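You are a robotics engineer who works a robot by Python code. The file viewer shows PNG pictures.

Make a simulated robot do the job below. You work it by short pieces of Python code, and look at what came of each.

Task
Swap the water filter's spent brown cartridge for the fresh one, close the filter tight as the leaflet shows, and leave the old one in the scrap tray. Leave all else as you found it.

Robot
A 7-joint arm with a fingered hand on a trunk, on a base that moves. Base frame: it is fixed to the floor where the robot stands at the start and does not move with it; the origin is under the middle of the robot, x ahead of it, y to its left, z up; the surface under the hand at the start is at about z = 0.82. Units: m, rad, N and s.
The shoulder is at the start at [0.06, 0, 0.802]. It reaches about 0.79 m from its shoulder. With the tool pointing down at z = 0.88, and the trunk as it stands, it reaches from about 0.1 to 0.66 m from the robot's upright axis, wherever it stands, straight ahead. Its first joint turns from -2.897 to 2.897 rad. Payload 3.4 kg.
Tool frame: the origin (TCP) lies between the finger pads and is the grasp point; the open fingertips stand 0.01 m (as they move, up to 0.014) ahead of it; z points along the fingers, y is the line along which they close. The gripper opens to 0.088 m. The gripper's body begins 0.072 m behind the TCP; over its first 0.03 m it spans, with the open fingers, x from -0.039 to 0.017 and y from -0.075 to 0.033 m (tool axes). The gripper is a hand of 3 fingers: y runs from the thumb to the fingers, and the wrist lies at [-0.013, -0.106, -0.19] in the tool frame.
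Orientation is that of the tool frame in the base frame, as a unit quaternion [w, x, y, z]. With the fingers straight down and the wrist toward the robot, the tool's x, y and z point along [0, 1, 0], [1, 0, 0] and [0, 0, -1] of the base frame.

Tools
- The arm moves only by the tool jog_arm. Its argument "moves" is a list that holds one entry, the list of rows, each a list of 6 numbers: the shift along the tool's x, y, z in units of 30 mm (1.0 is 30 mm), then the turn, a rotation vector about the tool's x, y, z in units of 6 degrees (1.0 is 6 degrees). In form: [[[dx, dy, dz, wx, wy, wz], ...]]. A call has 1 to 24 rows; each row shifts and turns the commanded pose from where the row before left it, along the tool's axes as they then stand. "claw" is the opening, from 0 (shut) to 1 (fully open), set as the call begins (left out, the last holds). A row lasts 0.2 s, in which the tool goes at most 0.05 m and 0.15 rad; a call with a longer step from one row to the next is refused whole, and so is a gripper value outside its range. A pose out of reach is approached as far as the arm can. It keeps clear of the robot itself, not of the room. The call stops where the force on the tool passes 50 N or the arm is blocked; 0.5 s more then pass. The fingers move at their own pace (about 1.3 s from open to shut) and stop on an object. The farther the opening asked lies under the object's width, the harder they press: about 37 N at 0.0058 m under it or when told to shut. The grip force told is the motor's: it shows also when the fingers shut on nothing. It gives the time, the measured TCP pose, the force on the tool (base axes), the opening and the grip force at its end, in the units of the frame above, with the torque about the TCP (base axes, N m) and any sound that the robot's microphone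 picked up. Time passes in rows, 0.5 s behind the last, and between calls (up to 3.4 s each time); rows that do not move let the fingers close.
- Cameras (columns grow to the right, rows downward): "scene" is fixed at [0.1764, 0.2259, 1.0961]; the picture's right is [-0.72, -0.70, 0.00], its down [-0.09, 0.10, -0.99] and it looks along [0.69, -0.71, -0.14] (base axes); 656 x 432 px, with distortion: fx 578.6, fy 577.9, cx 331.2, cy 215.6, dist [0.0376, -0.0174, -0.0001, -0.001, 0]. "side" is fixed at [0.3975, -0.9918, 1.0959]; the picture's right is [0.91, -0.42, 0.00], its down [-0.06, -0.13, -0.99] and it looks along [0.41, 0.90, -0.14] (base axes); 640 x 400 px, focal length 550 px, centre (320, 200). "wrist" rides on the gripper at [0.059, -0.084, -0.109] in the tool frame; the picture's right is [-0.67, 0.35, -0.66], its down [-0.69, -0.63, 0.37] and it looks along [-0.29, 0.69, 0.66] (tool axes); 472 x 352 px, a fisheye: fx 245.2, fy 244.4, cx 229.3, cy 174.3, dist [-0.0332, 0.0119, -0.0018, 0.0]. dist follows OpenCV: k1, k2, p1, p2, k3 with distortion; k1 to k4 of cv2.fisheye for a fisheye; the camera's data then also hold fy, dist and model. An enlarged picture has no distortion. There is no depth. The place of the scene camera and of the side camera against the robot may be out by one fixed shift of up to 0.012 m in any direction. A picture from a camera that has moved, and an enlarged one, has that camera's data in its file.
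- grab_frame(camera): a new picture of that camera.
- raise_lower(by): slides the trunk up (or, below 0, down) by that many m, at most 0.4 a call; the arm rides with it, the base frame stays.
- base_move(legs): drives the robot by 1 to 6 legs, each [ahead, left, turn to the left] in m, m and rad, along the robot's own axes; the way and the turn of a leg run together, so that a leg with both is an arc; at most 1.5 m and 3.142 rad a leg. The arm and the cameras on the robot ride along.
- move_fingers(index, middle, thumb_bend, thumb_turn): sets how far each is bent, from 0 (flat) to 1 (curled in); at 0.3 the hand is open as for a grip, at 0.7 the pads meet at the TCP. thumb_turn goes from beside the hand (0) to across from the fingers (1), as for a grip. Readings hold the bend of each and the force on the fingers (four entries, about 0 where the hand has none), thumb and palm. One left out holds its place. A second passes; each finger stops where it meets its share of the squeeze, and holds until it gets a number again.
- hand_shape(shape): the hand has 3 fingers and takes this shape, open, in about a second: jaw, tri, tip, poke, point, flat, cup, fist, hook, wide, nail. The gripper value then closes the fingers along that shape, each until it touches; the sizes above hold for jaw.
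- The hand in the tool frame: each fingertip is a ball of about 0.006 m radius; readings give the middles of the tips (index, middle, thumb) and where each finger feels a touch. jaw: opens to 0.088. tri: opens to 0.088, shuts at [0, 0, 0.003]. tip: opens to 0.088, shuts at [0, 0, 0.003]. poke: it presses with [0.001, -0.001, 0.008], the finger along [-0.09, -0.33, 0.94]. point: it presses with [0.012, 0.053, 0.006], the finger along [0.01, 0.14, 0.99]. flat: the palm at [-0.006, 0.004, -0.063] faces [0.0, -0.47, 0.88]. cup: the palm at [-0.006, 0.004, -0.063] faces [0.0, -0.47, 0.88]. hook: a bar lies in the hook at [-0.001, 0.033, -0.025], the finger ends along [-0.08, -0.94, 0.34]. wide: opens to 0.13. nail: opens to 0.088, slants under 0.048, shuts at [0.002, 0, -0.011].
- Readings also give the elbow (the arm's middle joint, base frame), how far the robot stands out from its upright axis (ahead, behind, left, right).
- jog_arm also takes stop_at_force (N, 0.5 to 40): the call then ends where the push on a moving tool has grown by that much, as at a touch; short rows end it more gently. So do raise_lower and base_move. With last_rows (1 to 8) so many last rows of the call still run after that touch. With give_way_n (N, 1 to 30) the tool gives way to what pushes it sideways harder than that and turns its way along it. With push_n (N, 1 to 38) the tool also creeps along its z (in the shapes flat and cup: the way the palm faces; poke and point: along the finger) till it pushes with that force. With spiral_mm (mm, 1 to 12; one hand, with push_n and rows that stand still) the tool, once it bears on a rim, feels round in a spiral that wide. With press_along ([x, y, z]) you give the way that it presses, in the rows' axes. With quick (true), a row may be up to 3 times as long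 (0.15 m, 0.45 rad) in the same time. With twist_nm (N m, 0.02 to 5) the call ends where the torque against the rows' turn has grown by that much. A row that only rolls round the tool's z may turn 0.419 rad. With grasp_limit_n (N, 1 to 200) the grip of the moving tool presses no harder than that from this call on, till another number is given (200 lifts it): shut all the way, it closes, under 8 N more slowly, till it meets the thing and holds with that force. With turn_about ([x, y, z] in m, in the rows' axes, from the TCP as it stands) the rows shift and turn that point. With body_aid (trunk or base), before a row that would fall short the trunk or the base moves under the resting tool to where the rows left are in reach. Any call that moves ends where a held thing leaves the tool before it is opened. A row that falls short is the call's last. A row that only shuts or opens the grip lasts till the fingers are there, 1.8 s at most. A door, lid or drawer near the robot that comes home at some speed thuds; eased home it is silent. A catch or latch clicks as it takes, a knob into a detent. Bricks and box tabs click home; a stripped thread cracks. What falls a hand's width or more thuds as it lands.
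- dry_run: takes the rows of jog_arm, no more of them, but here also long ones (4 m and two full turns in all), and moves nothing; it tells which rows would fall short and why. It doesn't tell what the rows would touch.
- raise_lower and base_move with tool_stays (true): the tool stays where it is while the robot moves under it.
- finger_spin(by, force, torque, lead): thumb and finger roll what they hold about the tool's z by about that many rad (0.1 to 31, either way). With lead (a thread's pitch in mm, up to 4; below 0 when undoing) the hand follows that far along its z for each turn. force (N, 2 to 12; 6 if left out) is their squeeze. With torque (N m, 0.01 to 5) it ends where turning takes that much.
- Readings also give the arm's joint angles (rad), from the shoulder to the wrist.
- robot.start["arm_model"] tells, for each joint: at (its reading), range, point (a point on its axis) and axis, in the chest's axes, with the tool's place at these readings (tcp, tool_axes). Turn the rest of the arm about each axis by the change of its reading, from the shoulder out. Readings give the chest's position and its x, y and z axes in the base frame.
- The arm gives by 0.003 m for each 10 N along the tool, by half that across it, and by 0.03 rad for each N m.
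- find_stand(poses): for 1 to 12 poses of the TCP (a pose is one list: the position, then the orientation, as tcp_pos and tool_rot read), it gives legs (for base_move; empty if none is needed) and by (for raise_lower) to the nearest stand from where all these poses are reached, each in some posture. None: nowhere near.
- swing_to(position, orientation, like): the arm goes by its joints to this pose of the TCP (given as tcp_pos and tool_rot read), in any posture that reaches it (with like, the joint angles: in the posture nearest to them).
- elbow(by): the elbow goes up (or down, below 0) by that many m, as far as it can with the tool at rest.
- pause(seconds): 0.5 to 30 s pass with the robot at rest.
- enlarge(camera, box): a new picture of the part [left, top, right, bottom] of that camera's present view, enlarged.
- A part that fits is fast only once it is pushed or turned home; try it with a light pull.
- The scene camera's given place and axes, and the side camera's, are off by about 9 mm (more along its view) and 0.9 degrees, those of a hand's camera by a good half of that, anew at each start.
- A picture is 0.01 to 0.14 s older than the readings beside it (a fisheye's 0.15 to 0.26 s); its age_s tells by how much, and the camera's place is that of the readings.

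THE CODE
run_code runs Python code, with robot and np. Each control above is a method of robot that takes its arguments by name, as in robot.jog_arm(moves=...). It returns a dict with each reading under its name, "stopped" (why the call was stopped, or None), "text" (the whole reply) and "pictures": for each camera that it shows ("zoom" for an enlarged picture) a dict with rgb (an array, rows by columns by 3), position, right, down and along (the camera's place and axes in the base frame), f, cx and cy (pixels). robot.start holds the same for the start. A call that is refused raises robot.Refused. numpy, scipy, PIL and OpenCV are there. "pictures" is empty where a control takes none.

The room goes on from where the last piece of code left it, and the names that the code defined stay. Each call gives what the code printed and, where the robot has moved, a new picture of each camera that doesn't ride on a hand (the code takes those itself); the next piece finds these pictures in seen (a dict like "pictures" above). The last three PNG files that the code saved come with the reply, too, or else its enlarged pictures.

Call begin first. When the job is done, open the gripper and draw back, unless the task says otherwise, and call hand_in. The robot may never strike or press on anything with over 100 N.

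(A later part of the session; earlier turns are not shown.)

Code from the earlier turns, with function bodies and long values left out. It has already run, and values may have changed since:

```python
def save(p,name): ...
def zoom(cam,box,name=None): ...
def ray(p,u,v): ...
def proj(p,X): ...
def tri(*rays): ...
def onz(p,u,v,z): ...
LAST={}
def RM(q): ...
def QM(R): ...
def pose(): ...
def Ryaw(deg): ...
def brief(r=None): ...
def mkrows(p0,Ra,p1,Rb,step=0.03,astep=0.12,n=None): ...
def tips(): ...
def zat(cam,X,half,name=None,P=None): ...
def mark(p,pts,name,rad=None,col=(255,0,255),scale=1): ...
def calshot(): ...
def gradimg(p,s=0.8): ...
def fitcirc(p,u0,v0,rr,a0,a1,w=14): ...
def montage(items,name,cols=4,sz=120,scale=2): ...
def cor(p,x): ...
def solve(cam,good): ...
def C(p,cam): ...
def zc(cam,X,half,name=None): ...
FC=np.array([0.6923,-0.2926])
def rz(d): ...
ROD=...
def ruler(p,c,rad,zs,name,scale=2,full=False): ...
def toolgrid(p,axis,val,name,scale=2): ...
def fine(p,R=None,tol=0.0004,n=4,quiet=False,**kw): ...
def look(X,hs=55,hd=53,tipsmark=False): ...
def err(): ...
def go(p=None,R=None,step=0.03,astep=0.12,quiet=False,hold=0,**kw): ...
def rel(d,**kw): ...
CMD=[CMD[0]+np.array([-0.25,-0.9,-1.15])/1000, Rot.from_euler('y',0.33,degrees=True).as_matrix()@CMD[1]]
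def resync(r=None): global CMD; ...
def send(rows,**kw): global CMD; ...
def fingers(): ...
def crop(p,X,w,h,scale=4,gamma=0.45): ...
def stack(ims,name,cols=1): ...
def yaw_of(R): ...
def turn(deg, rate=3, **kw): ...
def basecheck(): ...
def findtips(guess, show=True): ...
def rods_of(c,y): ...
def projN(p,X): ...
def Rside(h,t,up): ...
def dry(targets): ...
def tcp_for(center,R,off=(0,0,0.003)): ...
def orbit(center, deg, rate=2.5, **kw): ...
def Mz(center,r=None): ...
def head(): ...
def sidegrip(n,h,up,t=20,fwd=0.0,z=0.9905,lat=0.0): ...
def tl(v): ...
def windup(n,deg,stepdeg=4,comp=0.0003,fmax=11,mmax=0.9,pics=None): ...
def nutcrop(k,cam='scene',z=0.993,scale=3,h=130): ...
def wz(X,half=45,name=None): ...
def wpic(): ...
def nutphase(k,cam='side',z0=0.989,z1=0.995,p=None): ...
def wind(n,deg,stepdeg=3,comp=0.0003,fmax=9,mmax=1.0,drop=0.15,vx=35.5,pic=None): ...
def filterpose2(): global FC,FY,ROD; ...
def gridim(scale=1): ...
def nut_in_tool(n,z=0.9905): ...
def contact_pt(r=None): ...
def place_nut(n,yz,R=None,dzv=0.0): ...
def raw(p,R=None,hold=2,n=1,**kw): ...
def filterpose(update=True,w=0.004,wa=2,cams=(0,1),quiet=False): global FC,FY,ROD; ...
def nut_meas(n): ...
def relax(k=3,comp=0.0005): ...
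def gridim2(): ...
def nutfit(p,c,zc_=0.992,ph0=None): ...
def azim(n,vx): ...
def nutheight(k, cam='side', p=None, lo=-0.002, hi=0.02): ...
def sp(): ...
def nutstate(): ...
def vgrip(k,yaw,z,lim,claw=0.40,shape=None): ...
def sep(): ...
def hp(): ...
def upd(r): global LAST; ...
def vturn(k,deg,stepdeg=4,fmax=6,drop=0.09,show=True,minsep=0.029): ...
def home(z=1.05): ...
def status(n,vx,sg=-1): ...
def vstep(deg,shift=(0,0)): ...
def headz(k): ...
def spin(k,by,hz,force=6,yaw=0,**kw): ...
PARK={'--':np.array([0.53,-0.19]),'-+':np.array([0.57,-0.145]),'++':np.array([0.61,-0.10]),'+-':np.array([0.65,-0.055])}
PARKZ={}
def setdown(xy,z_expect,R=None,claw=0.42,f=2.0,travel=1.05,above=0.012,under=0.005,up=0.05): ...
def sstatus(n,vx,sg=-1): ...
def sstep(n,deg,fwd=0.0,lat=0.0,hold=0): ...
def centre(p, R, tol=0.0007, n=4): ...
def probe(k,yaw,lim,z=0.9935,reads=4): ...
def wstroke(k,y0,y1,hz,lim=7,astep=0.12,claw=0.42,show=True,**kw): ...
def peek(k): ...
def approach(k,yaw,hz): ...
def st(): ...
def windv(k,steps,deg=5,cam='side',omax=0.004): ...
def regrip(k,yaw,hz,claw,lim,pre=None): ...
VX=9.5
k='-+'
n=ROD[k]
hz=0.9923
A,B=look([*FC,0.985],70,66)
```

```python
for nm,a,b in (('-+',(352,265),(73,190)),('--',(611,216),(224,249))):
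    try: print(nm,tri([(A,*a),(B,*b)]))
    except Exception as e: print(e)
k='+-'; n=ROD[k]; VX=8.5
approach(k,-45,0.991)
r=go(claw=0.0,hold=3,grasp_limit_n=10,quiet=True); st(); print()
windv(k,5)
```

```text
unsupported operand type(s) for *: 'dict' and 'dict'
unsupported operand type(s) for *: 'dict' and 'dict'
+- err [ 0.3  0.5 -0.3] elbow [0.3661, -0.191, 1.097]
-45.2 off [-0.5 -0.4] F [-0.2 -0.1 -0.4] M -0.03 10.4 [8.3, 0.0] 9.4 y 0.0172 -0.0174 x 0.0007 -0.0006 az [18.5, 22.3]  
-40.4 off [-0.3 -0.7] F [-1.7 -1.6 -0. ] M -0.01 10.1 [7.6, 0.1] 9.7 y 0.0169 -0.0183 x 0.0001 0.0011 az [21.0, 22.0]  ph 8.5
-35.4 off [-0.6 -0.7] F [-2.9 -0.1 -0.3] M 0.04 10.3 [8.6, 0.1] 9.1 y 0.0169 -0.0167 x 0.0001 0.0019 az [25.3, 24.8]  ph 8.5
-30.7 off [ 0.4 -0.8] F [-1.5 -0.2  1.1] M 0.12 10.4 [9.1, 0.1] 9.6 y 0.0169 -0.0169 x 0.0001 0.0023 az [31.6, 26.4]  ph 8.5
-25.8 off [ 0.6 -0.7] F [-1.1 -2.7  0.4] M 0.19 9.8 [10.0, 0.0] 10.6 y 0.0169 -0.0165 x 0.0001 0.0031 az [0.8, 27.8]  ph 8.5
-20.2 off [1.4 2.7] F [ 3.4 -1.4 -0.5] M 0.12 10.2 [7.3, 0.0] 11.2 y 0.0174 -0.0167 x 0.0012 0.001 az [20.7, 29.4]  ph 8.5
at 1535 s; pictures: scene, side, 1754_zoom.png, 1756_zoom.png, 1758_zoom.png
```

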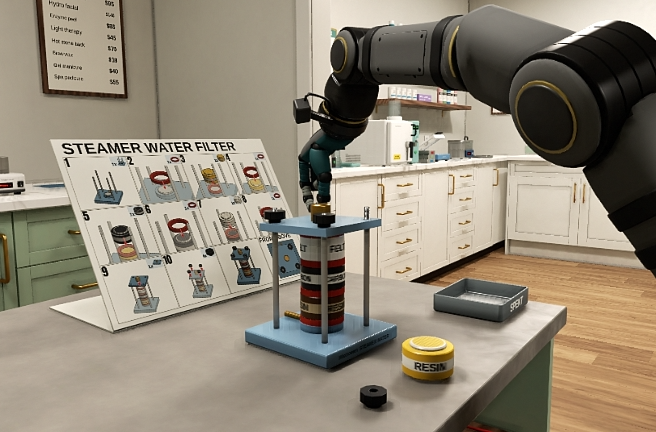

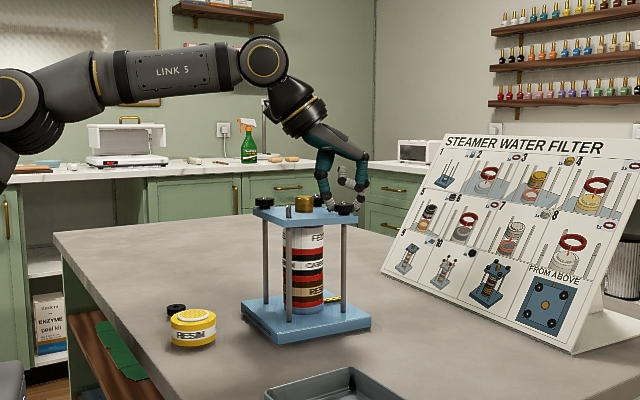

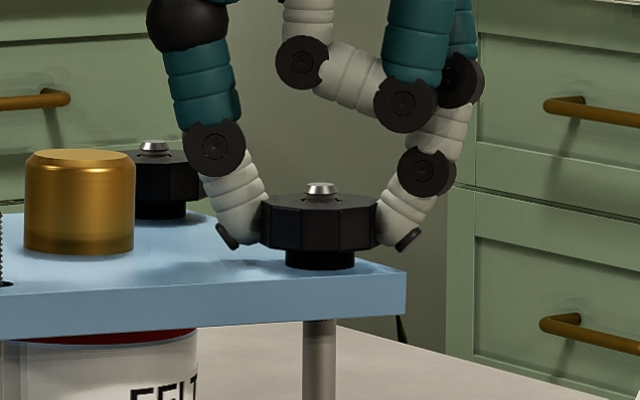

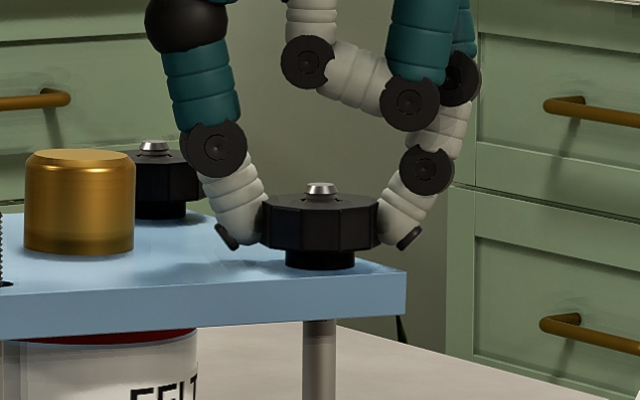

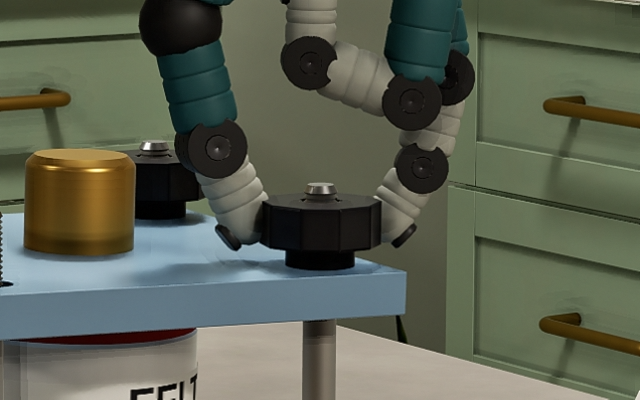

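```python
print(tri(ray(A,352,265),ray(B,73,190)),tri(ray(A,611,216),ray(B,224,249)))
regrip(k,-45,0.991,0.0,4)
r=go(claw=0.0,hold=2,grasp_limit_n=4,quiet=True); st(); print()
if sep()<0.032:
    r=go(claw=0.0,hold=2,grasp_limit_n=11,quiet=True); st(); print()
    windv(k,9,deg=4)
```

```text
(array([ 0.6374, -0.2361,  0.984 ]), [0.00018700349449983316, 0.00018700349449976474]) (array([ 0.6442, -0.3471,  0.984 ]), [0.0003093290666385252, 0.00030932906663844564])
-44.8 off [0.5 0.6] F [-0.2  0.8 -0.3] M 0.0 3.7 [3.7, 0.1] 3.4 y 0.0185 -0.0177 x -0.0004 -0.0001 az [19.8, 16.5]  
-44.8 off [0.5 0.6] F [-0.4  0.6  0. ] M -0.01 4.1 [3.8, 0.0] 3.4 y 0.0185 -0.0177 x -0.0004 -0.0001 az [19.8, 16.5]
at 1541 s; pictures: scene, side
```

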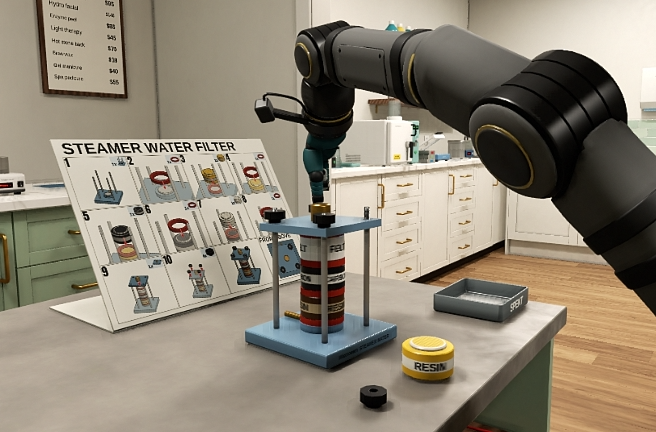

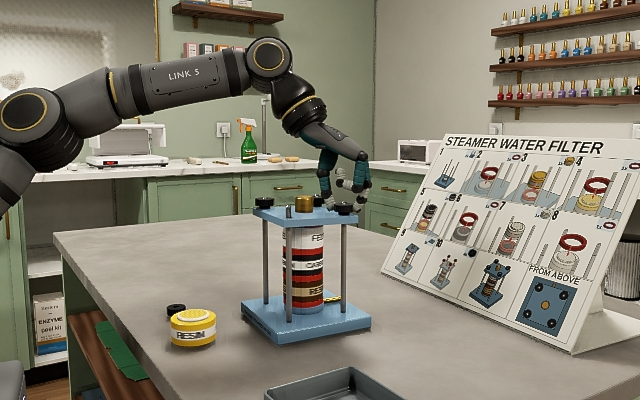

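```python
for i in range(8):
    r=vstep(4); st(); print()
    az=azim(n,VX)
    if np.linalg.norm(r['ft_force'][:2])>6: break
print(LAST['elbow'])
```

```text
-41.1 off [0.5 0.8] F [-1.3  1.1 -0.5] M 0.02 4.8 [3.5, 0.0] 3.2 y 0.0185 -0.0177 x -0.0004 -0.0001 az [24.1, 19.8]  
-37.3 off [0.2 0.3] F [-0.3  0.9 -0.8] M 0.04 4.3 [3.6, 0.1] 3.1 y 0.0185 -0.0184 x -0.0004 0.001 az [26.1, 22.0]  
-33.4 off [0.1 0.5] F [-0.6  0.4 -0.9] M 0.04 3.7 [3.9, 0.0] 2.9 y 0.0185 -0.0184 x -0.0004 0.0021 az [30.3, 22.2]  
-29.2 off [0.1 0.3] F [ 0.5  1.  -0.1] M 0.08 3.6 [4.3, 0.0] 3.5 y 0.0185 -0.0169 x -0.0004 0.0019 az [34.1, 26.9]  
-25.5 off [0.7 0.6] F [ 0.5 -0.2  0.1] M 0.09 3.6 [3.1, 0.1] 4.0 y 0.0185 -0.0182 x -0.0004 0.0018 az [3.3, 29.6]  
-21.1 off [-0.8 -0.3] F [ 2.1 -0.7  0.3] M 0.08 3.8 [2.6, 0.0] 4.1 y 0.0185 -0.0182 x -0.0004 0.0002 az [3.3, 7.5]  
-17.2 off [-0.7  0. ] F [ 3.6  0.1 -0.3] M 0.11 4.3 [2.5, 0.0] 4.7 y 0.0185 -0.0182 x -0.0004 0.0002 az [8.3, 10.3]  
-13.2 off [-0.9  0.1] F [ 3.8 -0.6 -0.7] M 0.11 4.4 [2.5, 0.1] 5.3 y 0.0185 -0.0184 x -0.0004 0.001 az [12.6, 11.6]  
[0.3472, -0.2246, 1.122]
at 1546 s; pictures: scene, side
```

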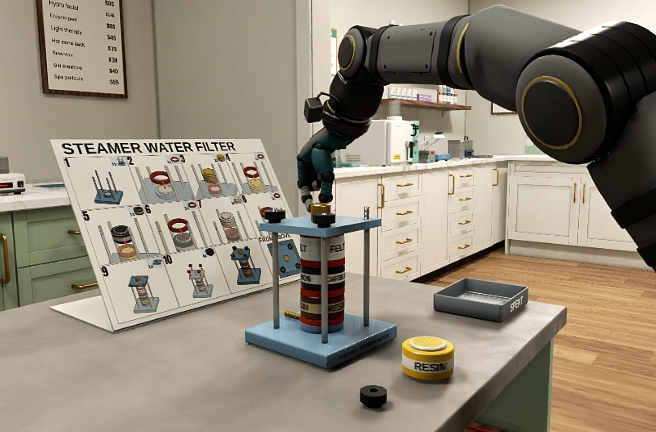

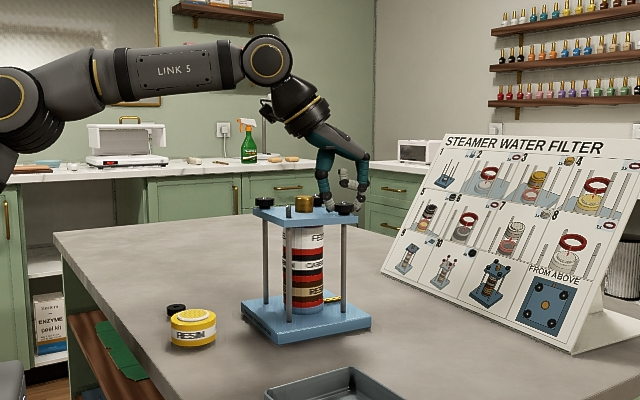

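```python
r=go(claw=0.0,hold=3,grasp_limit_n=28,quiet=True); st(); print()
peak=0
for i in range(12):
    F=np.array(LAST['ft_force'][:2]); sh=0.0003*F if np.linalg.norm(F)>3 else (0,0)
    r=vstep(3,sh); st(); print('ph',nutphase(k,'side')[0]); m=-Mz(n); peak=max(peak,m)
    if r['stopped'] or np.linalg.norm(r['ft_force'][:2])>9 or m<peak-0.15: break
A,B=look([*n,0.99],55,53,True)
```

```text
-13.2 off [-0.5  3.9] F [5.2 0.4 1. ] M 0.14 28.6 [25.1, 0.1] 26.3 y 0.0168 -0.0147 x 0.0013 0.0033 az [32.3, 26.9]  
-10.4 off [-0.4  4.2] F [ 4.3 -0.3 -0.4] M 0.16 27.7 [24.5, 0.0] 26.8 y 0.0168 -0.0147 x 0.0013 0.0033 az [0.1, 28.2]  ph 8.5
-7.0 off [0.5 8.2] F [ 8.6 -0.4  0.2] M 0.07 27.6 [21.8, 0.1] 23.7 y 0.0134 -0.0142 x 0.0021 -0.0001 az [23.3, 27.7]  ph 8.5
   !! ['stopped in row 1: the held thing left the tool; the commanded pose is now the measured one']
stopped in row 1: the held thing left the tool; the commanded pose is now the measured one
-4.1 off [1.3 7. ] F [ 2.9  1.3 -9. ] M -0.04 0.0 [6.1, 0.0] 14.2 y -0.0069 0.0087 x 0.0022 -0.002 az [2.8, 15.7] stopped in row 1: the held thing left the tool; the commanded pose is now the measured one ph 21.0
at 1550 s; pictures: scene, side, a.png, b.png
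```

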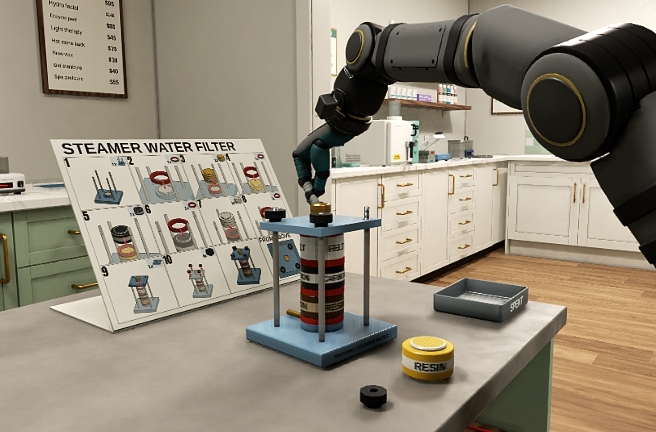

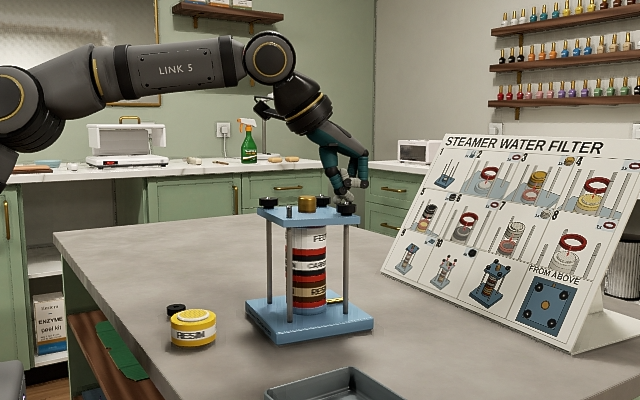

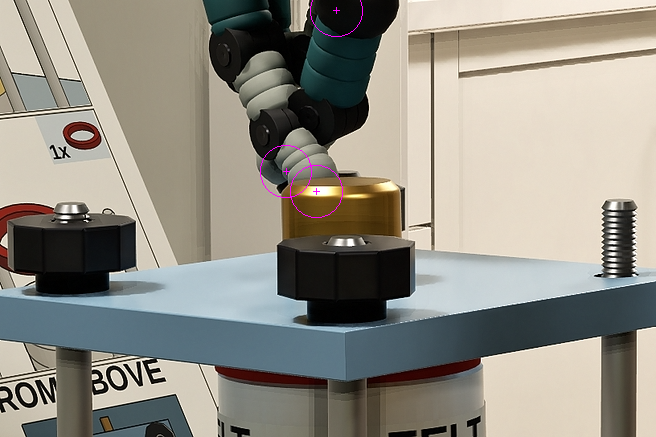

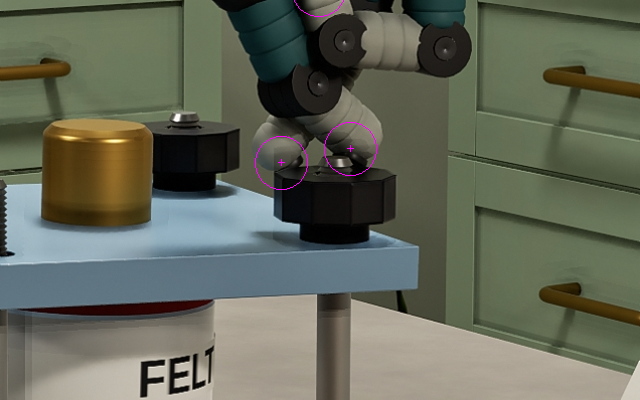

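```python
resync(); go(CMD[0]+[0,0,0.025],step=0.008,quiet=True); go(claw=0.42,hold=3,quiet=True); home(); resync()
filterpose(w=0.006,wa=4); filterpose(w=0.002,wa=1); nutstate()
A,B=look([*FC,0.985],70,66)
```

```text
!! ['out of reach, approached as far as the arm can: row 1']
filter [ 0.6993 -0.2906] -0.46 score 84.3 shift mm [ 3.18 -3.33]
filter [ 0.6993 -0.2906] -0.46 score 84.31 shift mm [-0. -0.]
-- phase rel 12.0 35.0 [(1.021, 1.0221), (1.0111, 1.0128)]
-+ phase rel 19.0 17.5 [(0.9882, 0.9983), (0.9881, 0.9983)]
+- phase rel 5.0  [(0.9859, 0.9958), (0.9861, 0.9962)]
++ phase rel 5.5 6.0 [(0.975, 0.9768), (0.9862, 0.9962)]
at 1557 s; pictures: scene, side, a.png, b.png
```

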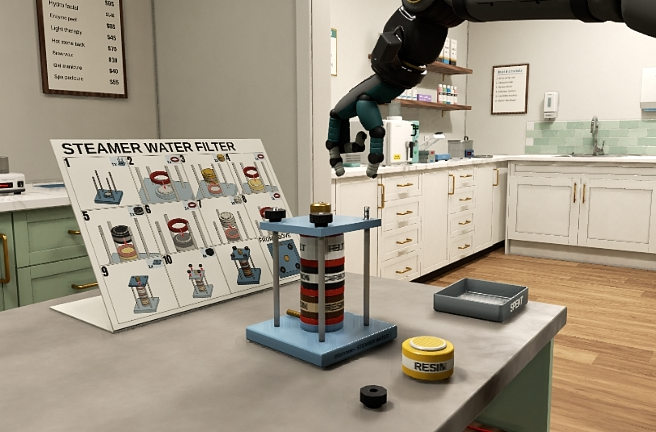

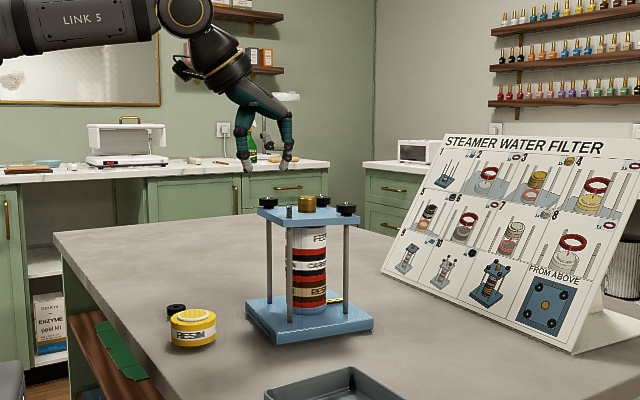

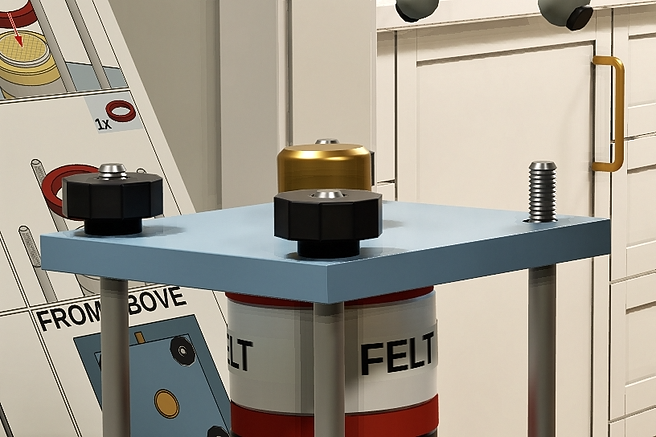

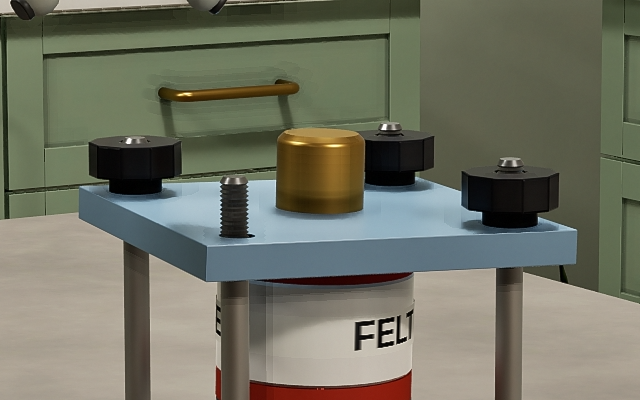

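```python
def drypath(poses):
    p,R=CMD; rows=[]
    for (p2,R2) in poses:
        rows+=mkrows(p,R,p2,R2,n=1); p,R=p2,R2
    try: return robot.dry_run(moves=[rows])['text']
    except robot.Refused as e: return str(e)
n=ROD['+-']
for t in (15,25):
    ps=[(np.array([*n,1.04]),Ryaw(30))]+[(tcp_for([*n,1.03],Rside(60,45,True)),Rside(60,45,True))]+[(tcp_for([*n,0.990],Rside(h,t,True)),Rside(h,t,True)) for h in (50,70,90,100,110,120,130)]
    print(t,drypath(ps))
n=ROD['++']
for t in (10,20):
    ps=[(np.array([*n,1.04]),Ryaw(-30))]+[(tcp_for([*n,1.03],Rside(-70,45,False)),Rside(-70,45,False))]+[(tcp_for([*n,0.990],Rside(h,t,False)),Rside(h,t,False)) for h in (-50,-70,-90,-100,-110,-120,-130)]
    print(t,drypath(ps))
```

```text
15 would fall short: row 1, 7, 8, 9 (row 1: the arm is stretched; short by 0.007 m and 0.035 rad; no clear posture reaches the last pose from here; it does with the base 0.2 m ahead and 0.0 to the left; with body_aid the robot looks for a place from which the rows are in reach)
fingertips at the last pose, as now bent (base frame): [[0.761, -0.317, 0.991], [0.767, -0.368, 0.996], [0.723, -0.35, 0.992]]
25 would fall short: row 1, 7, 8, 9 (row 1: the arm is stretched; short by 0.007 m and 0.035 rad; no clear posture reaches the last pose from here; it does with the base 0.2 m ahead and 0.0 to the left; with body_aid the robot looks for a place from which the rows are in reach)
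fingertips at the last pose, as now bent (base frame): [[0.761, -0.317, 0.992], [0.767, -0.367, 1.003], [0.723, -0.35, 0.992]]
10 would fall short: row 8, 9 (row 8: the arm is stretched; short by 0.001 m and 0.14 rad; no clear posture reaches the last pose from here; it does with the base 0.1 m ahead and 0.0 to the left and the trunk moved by 0.15; it does with the tool turned by [-0.052, -0.07, 0.524] rad about the base axes; with body_aid the robot looks for a place from which the rows are in reach)
fingertips at the last pose, as now bent (base frame): [[0.762, -0.265, 0.991], [0.767, -0.215, 1.005], [0.724, -0.232, 0.991]]
20 would fall short: row 8, 9 (row 8: the arm is stretched; short by 0.001 m and 0.14 rad; no clear posture reaches the last pose from here; it does with the base 0.1 m ahead and 0.0 to the left and the trunk moved by 0.15; it does with the tool turned by [-0.122, -0.14, 0.489] rad about the base axes; with body_aid the robot looks for a place from which the rows are in reach)
fingertips at the last pose, as now bent (base frame): [[0.762, -0.265, 0.991], [0.765, -0.217, 1.013], [0.724, -0.232, 0.992]]
at 1557 s; pictures: scene, side
```

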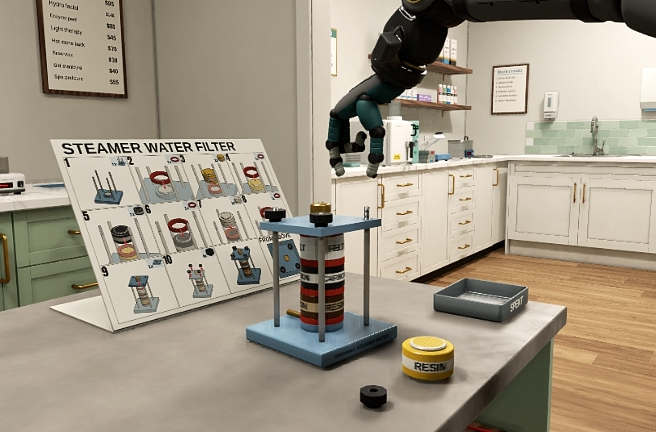

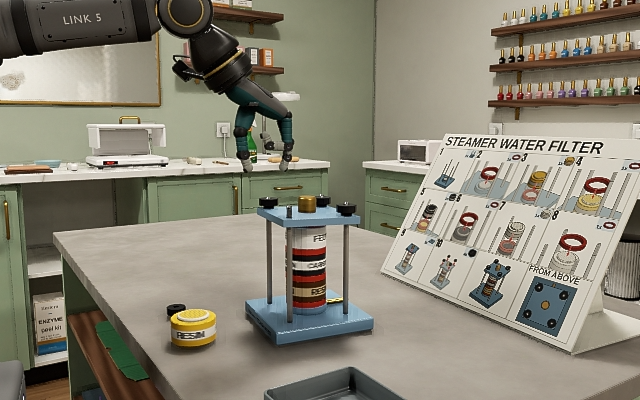

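```python
k='-+'; n=ROD[k]; hz=0.9932
approach(k,0,hz)
for i in range(2):
    r=spin(k,-6.5,hz); h=peek(k); hz=float(np.mean(h[1]))
    if not 0.99<hz<0.999: break
A,B=look([*FC,0.985],70,66)
```

```text
-+ err [ 1.4 -0.8  1.9] elbow [0.2405, -0.2469, 1.1626]
   !! ['fingers rolled: -6.475', 'strokes: 12']
-+ height [(0.9899, 1.0), (0.99, 1.0001)]
   !! ['fingers rolled: -6.51', 'strokes: 11']
-+ height [(0.9907, 1.0008), (0.9908, 1.0008)]
at 1623 s; pictures: scene, side, a.png, b.png
```

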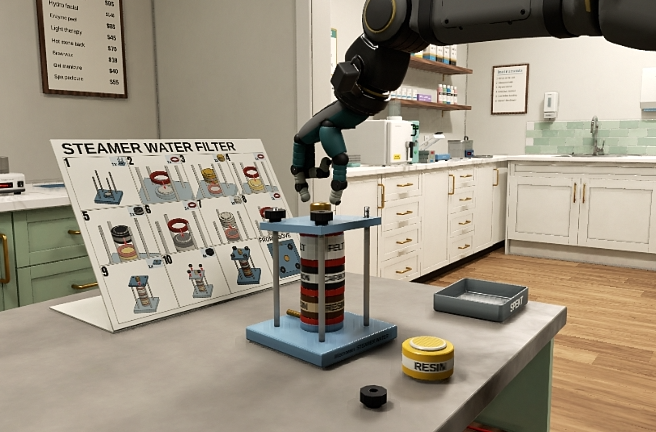

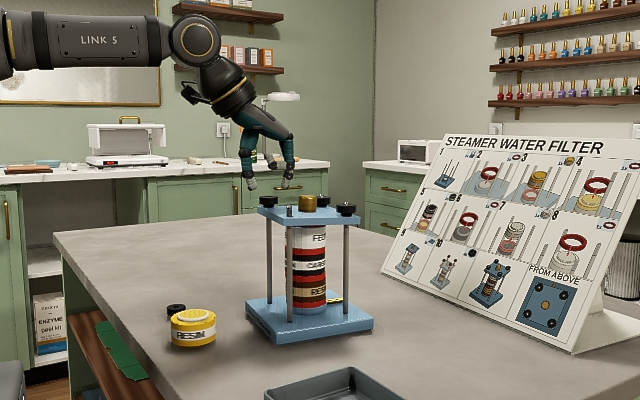

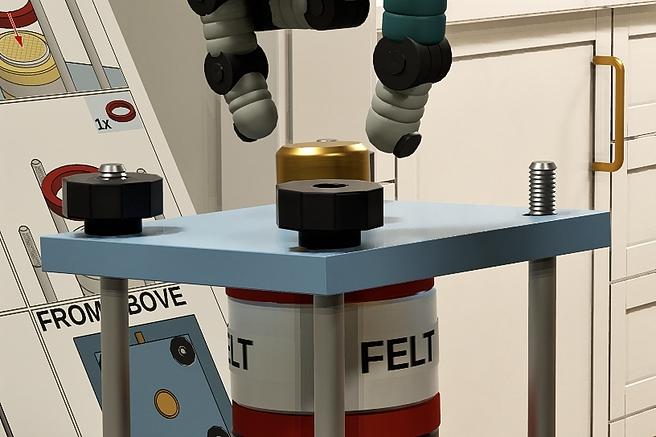

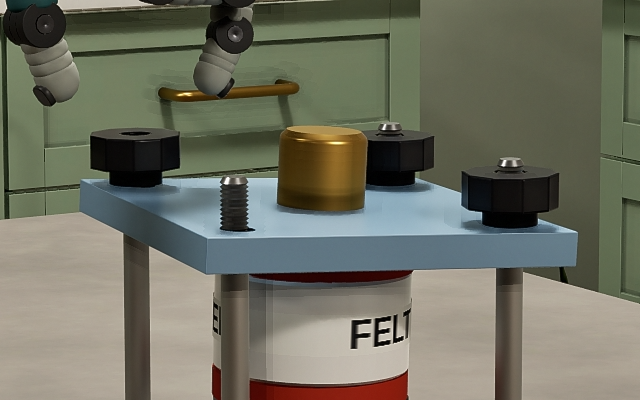

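```python
approach(k,0,0.9958)
r=go(claw=0.0,hold=3,grasp_limit_n=7,quiet=True); st(); print()
r=go(CMD[0]+[0,0,0.008],step=0.002,stop_at_force=4); st(); print()
if not r['stopped']:
    r=go(CMD[0]+[0,0,0.02],step=0.005); st(); print()
A,B=look([*FC,0.99],70,66)
```

```text
-+ err [0.  0.5 0. ] elbow [0.2402, -0.2488, 1.1617]
0.0 off [ 0.1 -0.5] F [1.2 0.9 0.4] M 0.01 7.0 [6.3, 0.0] 5.5 y 0.0171 -0.0178 x 0.0006 -0.0002 az [27.7, 29.9]  
t 1631.0 p [ 0.6569 -0.2465  1.0069] rot [0.  0.3 0. ] F [-0.2, 0.6, 0.3] M [0.02, -0.01, 0.0] gap 0.0239 gf 6.5 stop None
    err [-0.48  1.71  0.45  0.    0.    0.  ]
0.0 off [-0.7  1.8] F [ 0.6 -0.2 -0.3] M 0.0 6.5 [6.1, 0.0] 5.8 y 0.0171 -0.0178 x 0.0006 0.0019 az [35.7, 16.3]  
t 1632.3 p [ 0.6569 -0.2474  1.0262] rot [0.  0.3 0. ] F [-0.9, -0.5, 0.5] M [-0.02, -0.04, -0.02] gap 0.0239 gf 7.0 stop None
    err [-0.37  0.62 -0.2   0.    0.    0.  ]
0.0 off [-0.7  0.9] F [-0.5 -0.9 -0.5] M 0.02 7.0 [6.1, 0.0] 6.0 y 0.0171 -0.0178 x 0.0006 0.0019 az [32.6, 19.0]
at 1632 s; pictures: scene, side, a.png, b.png
```

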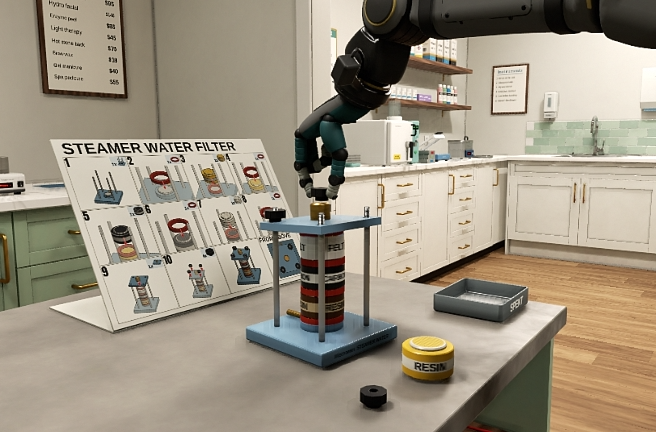

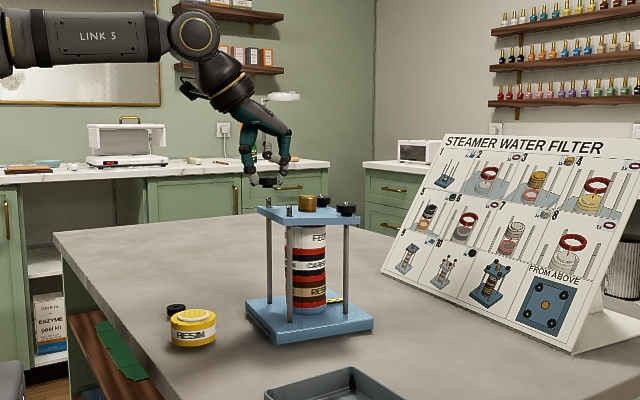

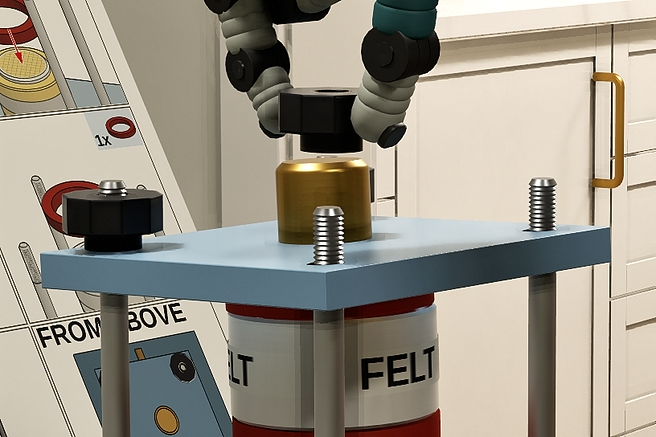

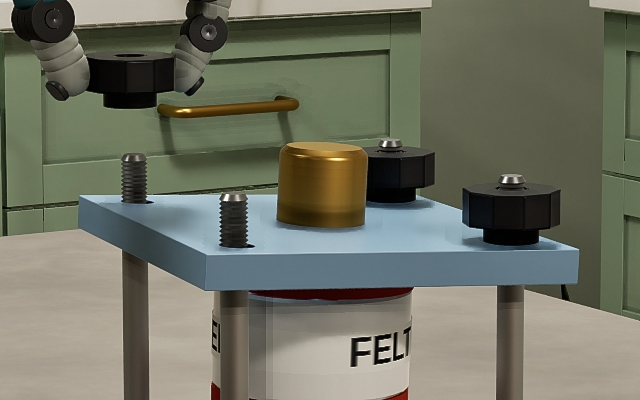

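```python
z=setdown(PARK['-+'],0.835); print(z)
if z is not None and abs(z-0.8335)<0.004:
    go(claw=0.42,hold=3,quiet=True); resync(); PARKZ['-+']=z
    go(CMD[0]+[0,0,0.05],step=0.01,quiet=True)
    look([*PARK['-+'],0.83],45,45)
```

```text
!! ["stopped in row 12: the force on the tool changed by as much as was asked; the commanded pose now lies on the row's line, as far along as the tool got"]
t 1639.9 p [ 0.5704 -0.144   0.8324] rot [ 0.1 -0.1 -0.2] F [-0.2, -0.3, 0.3] M [0.03, 0.0, -0.02] gap 0.0235 gf 6.6 stop stopped in row 12: the force on the tool changed by as much as was asked; the commanded pose now lies on the row's line, as far along as the tool got
    err [0. 0. 0. 0. 0. 0.]
0.8324
at 1643 s; pictures: scene, side, a.png, b.png
```

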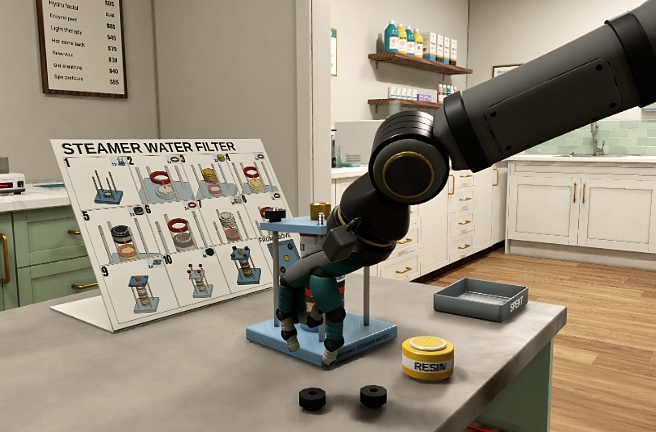

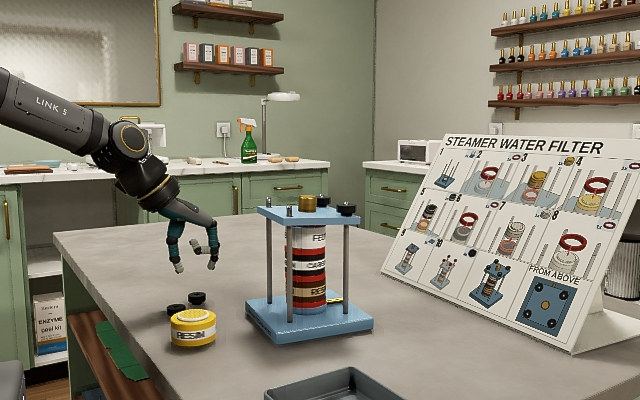

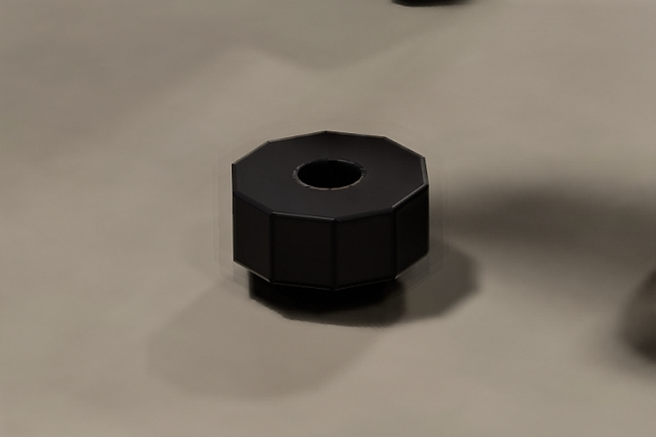

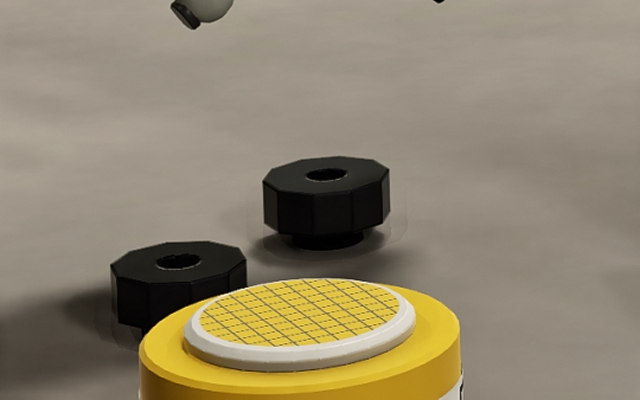

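```python
go([*CMD[0][:2],1.05],step=0.02,quiet=True); home(); resync(); filterpose()
k='++'; n=ROD[k]; VX=float(nutphase(k,'scene')[0]); print(VX)
approach(k,-55,0.991)
r=go(claw=0.0,hold=3,grasp_limit_n=10,quiet=True); st(); print()
windv(k,6,cam='scene')
A,B=look([*FC,0.99],70,66)
```

```text
!! ['out of reach, approached as far as the arm can: row 1']
filter [ 0.6993 -0.2906] -0.46 score 84.69 shift mm [-0. -0.]
5.5
++ err [-0.2 -0.3 -0.9] elbow [0.3753, -0.1797, 1.0852]
-54.9 off [ 0.4 -0.4] F [1.8 2.8 0.1] M -0.05 9.9 [10.8, 0.0] 8.7 y 0.0169 -0.0172 x -0.0006 -0.0004 az [10.0, 12.5]  
-50.1 off [ 0.2 -0.5] F [2.1 1.6 0.4] M 0.05 4.5 [8.8, 0.0] 8.3 y 0.0162 -0.0185 x 0.0006 0.001 az [18.0, 13.6]  ph 6.0
-45.0 off [ 0.  -0.8] F [ 0.7  0.9 -0.4] M 0.03 10.3 [10.0, 0.0] 8.8 y 0.0166 -0.0185 x 0.0003 0.001 az [20.8, 20.0]  ph 8.5
-40.1 off [ 0.8 -1.4] F [-0.1  0.5  0.2] M 0.09 9.8 [9.3, 0.0] 9.3 y 0.0166 -0.0183 x 0.0003 0.0019 az [25.7, 21.7]  ph 6.0
-35.4 off [ 0.6 -1.6] F [1.3 1.1 0.9] M 0.13 10.5 [10.2, 0.1] 9.4 y 0.0166 -0.0181 x 0.0003 0.0026 az [29.1, 25.4]  ph 8.0
-30.3 off [ 1.  -1.5] F [-1.4  1.3  0.1] M 0.17 9.5 [11.6, 0.0] 10.3 y 0.0158 -0.018 x 0.0 0.0016 az [33.8, 33.3]  ph 7.0
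-25.3 off [0.7 1.3] F [ 2.7  0.6 -0.8] M 0.11 10.5 [8.7, 0.0] 9.8 y 0.0169 -0.0173 x -0.0001 0.0015 az [10.0, 31.2]  ph 7.5
at 1668 s; pictures: scene, side, a.png, b.png
```

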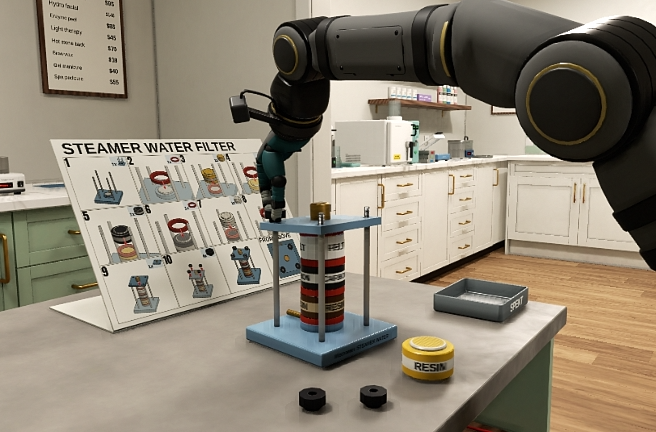

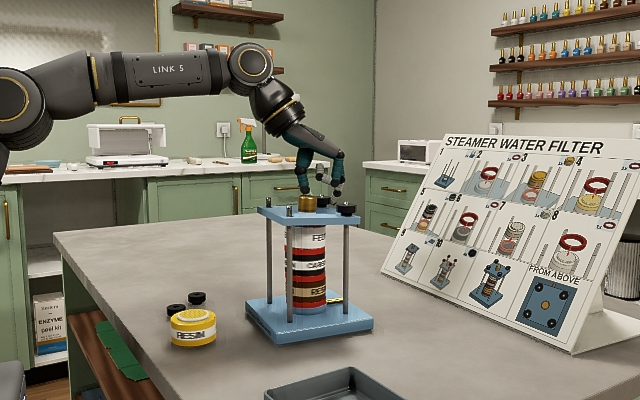

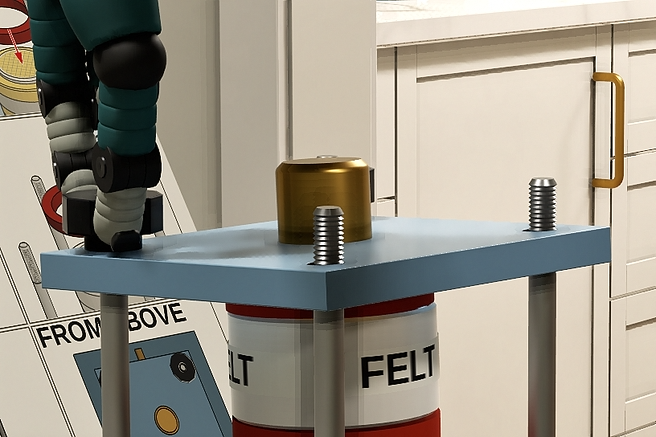

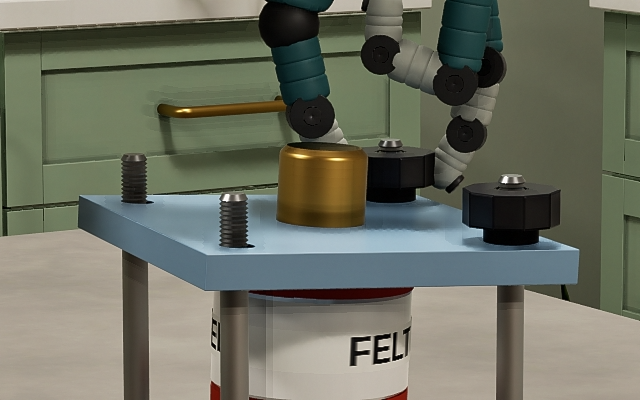

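```python
go(claw=0.42,hold=2,quiet=True); resync(); go(CMD[0]+[0,0,0.04],step=0.01,quiet=True)
go([n[0]-0.03,n[1]+0.03,1.05],Ryaw(-30),quiet=True)
Rm=Rside(-75,45,False); go(tcp_for([*n,1.04],Rm),Rm,astep=0.1,quiet=True)
Rg=Rside(-104,12,False); go(tcp_for([*n,1.025],Rg),Rg,astep=0.1,quiet=True); resync()
centre(tcp_for([*n,1.015],Rg),Rg,n=2)
r=go(tcp_for([*n,0.9905],Rg),Rg,step=0.005,stop_at_force=4)
if not r['stopped']: print(centre(tcp_for([*n,0.9905],Rg),Rg))
print(LAST['joint angles'],LAST['elbow'])
A,B=look([*n,0.99],55,53,True)
```

```text
t 1681.8 p [ 0.7415 -0.2458  0.9906] rot [-77.5   9.1 -11.9] F [0.9, 0.4, -0.2] M [-0.03, 0.02, -0.02] gap 0.0368 gf 0.0 stop None
    err [-0.24  0.09 -0.16  0.02 -0.11  0.05]
[-0.0001  0.0002 -0.0002]
[-0.799, 0.979, -0.908, 0.887, -0.693, 1.288, 0.12] [0.3766, -0.1072, 1.0303]
at 1686 s; pictures: scene, side, a.png, b.png
```

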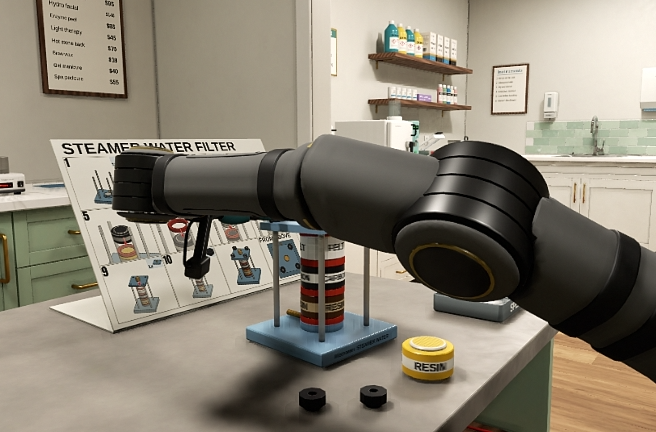

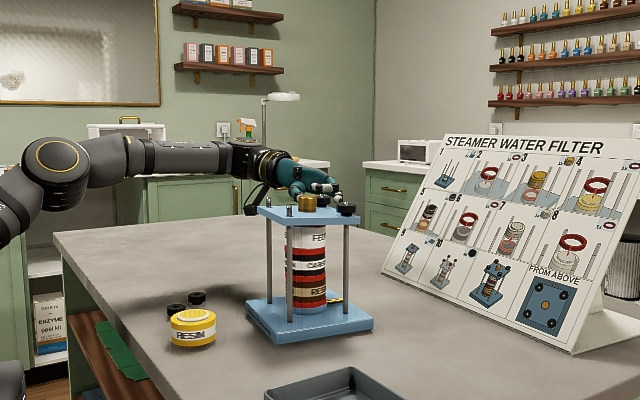

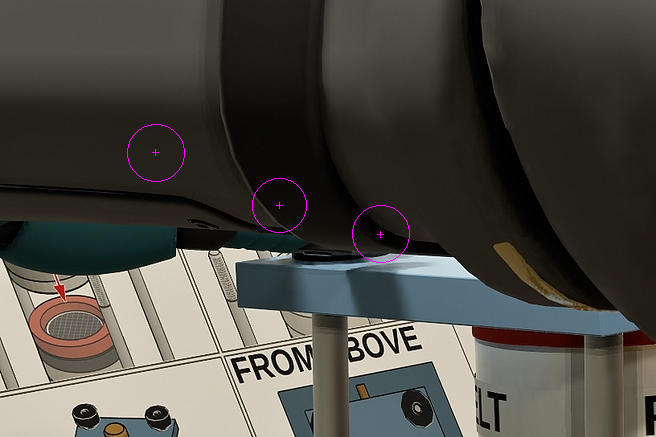

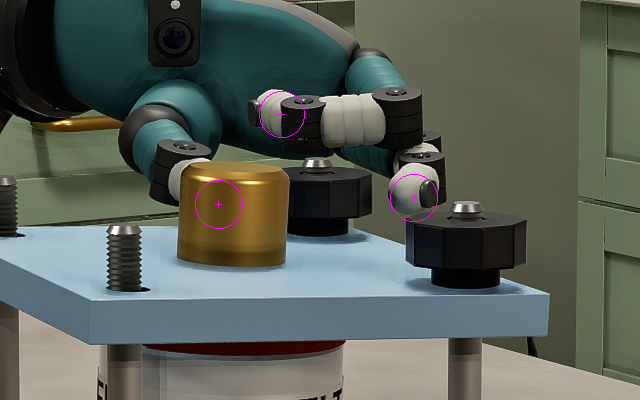

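```python
VX=5.3
def sst():
    r=LAST; T=tips(); print(round(head(),1),'F',tl(r['ft_force']),'M',round(-Mz(n),2),r['finger_force'],r['finger forces'][0],r['finger forces'][4],sep(),'az',azim(n,VX),'nom',round((head()+(90 if pose()[1][2,0]<0 else -90)-VX)%36,1),'z',T[0,2].round(4),T[2,2].round(4),'fwd',round(float((T[[0,2],:2].mean(0)-n)@pose()[1][:2,2])*1000,1),r['stopped'] or '',end=' ')
r=go(claw=0.0,hold=3,grasp_limit_n=10,quiet=True); sst(); print()
w=wz([*n,0.99],50,'w.png')
for i in range(9):
    r=sstep(n,3); sst(); print('ph',nutphase(k,'side')[0])
    if r['stopped'] or np.linalg.norm(r['ft_force'][:2])>8: break
B=zc('side',[*n,0.99],53); mark(B,tips(),'b.png',0.006); w=wz([*n,0.99],50,'w2.png')
```

```text
-103.8 F [ 0.2  1.9 -0.2] M -0.0 10.0 9.7 8.1 0.0352 az [12.7, 14.6] nom 16.9 z 0.9904 0.9906 fwd 0.3  
-101.1 F [ 0.3  1.5 -1.1] M 0.03 9.8 9.4 8.2 0.0348 az [14.2, 18.1] nom 19.6 z 0.9906 0.9898 fwd 0.6  ph 3.5
-98.2 F [ 0.7  2.5 -1.3] M 0.09 10.1 10.0 8.1 0.0348 az [17.0, 21.0] nom 22.5 z 0.9907 0.9901 fwd 0.6  ph 3.5
-95.0 F [0.7 1.2 0.1] M 0.12 10.3 10.4 8.4 0.0342 az [20.3, 25.0] nom 25.7 z 0.9908 0.9906 fwd 0.7  ph 3.5
-92.3 F [ 0.3  0.9 -0.7] M 0.12 10.0 10.0 9.1 0.0342 az [24.9, 26.0] nom 28.4 z 0.9903 0.9902 fwd 0.1  ph 3.5
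-89.3 F [ 0.1  0.7 -0.8] M 0.2 10.0 11.9 10.7 0.0354 az [26.5, 29.9] nom 31.4 z 0.9914 0.9903 fwd 0.5  ph 3.0
-86.3 F [-0.3  0.3  0.2] M 0.26 10.3 12.4 11.5 0.0354 az [29.0, 33.4] nom 34.4 z 0.9911 0.9901 fwd 0.7  ph 4.5
-82.8 F [ 0.8  0.  -2.3] M 0.12 10.1 8.7 10.2 0.0342 az [5.5, 27.4] nom 1.9 z 0.9904 0.9908 fwd -2.1  ph 4.5
-79.9 F [ 0.5  1.  -3.2] M 0.15 10.0 8.8 10.7 0.0342 az [8.9, 29.8] nom 4.8 z 0.9903 0.9905 fwd -2.3  ph 4.5
-77.1 F [ 0.1 -0.7 -4.3] M 0.19 9.5 8.7 11.8 0.0342 az [9.1, 35.0] nom 7.6 z 0.9916 0.9918 fwd -1.5  ph 5.0
at 1694 s; pictures: scene, side, w.png, b.png, w2.png
```

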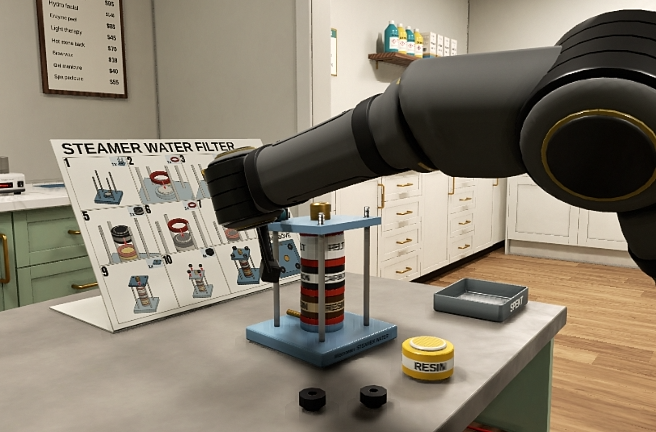

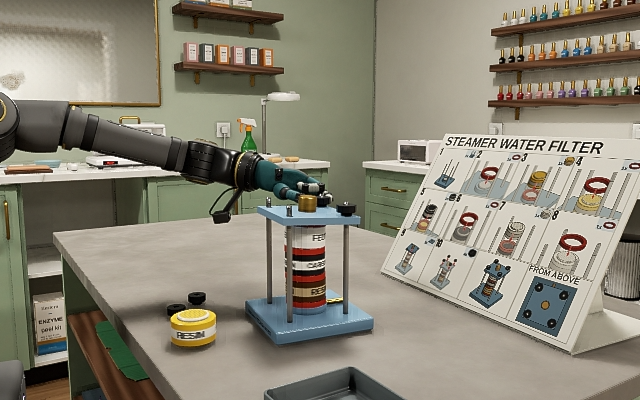

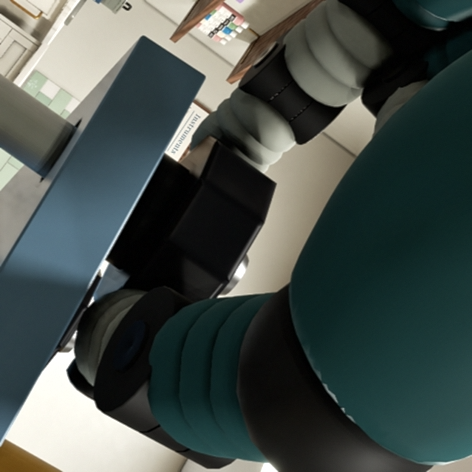

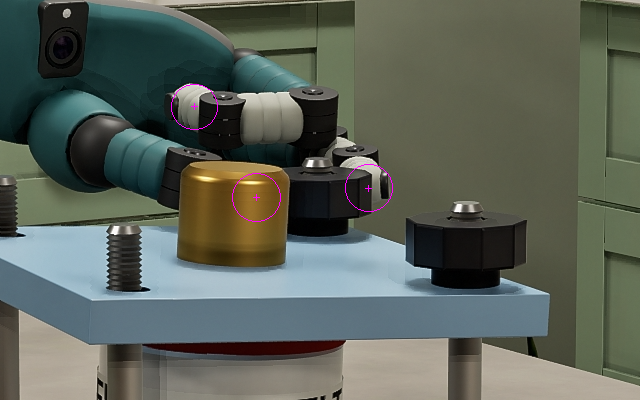

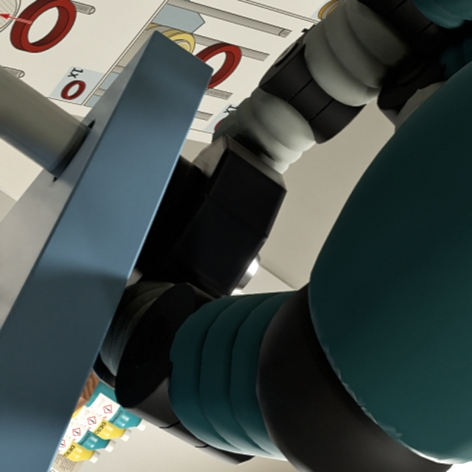

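```python
for i in range(3):
    r=sstep(n,1.5,fwd=0.0004); sst(); print()
    a=azim(n,VX)
    if r['stopped'] or np.linalg.norm(r['ft_force'][:2])>8 or (3<a[1]<20): break
```

```text
-75.6 F [ 1.1 -0.7 -4.3] M 0.17 9.5 8.6 12.0 0.0342 az [11.4, 35.8] nom 9.1 z 0.9914 0.9918 fwd -1.7  
-74.2 F [ 2.   1.  -4.6] M 0.2 10.0 9.7 10.8 0.0338 az [13.7, 5.6] nom 10.5 z 0.9911 0.9917 fwd -1.2
at 1696 s; pictures: scene, side
```

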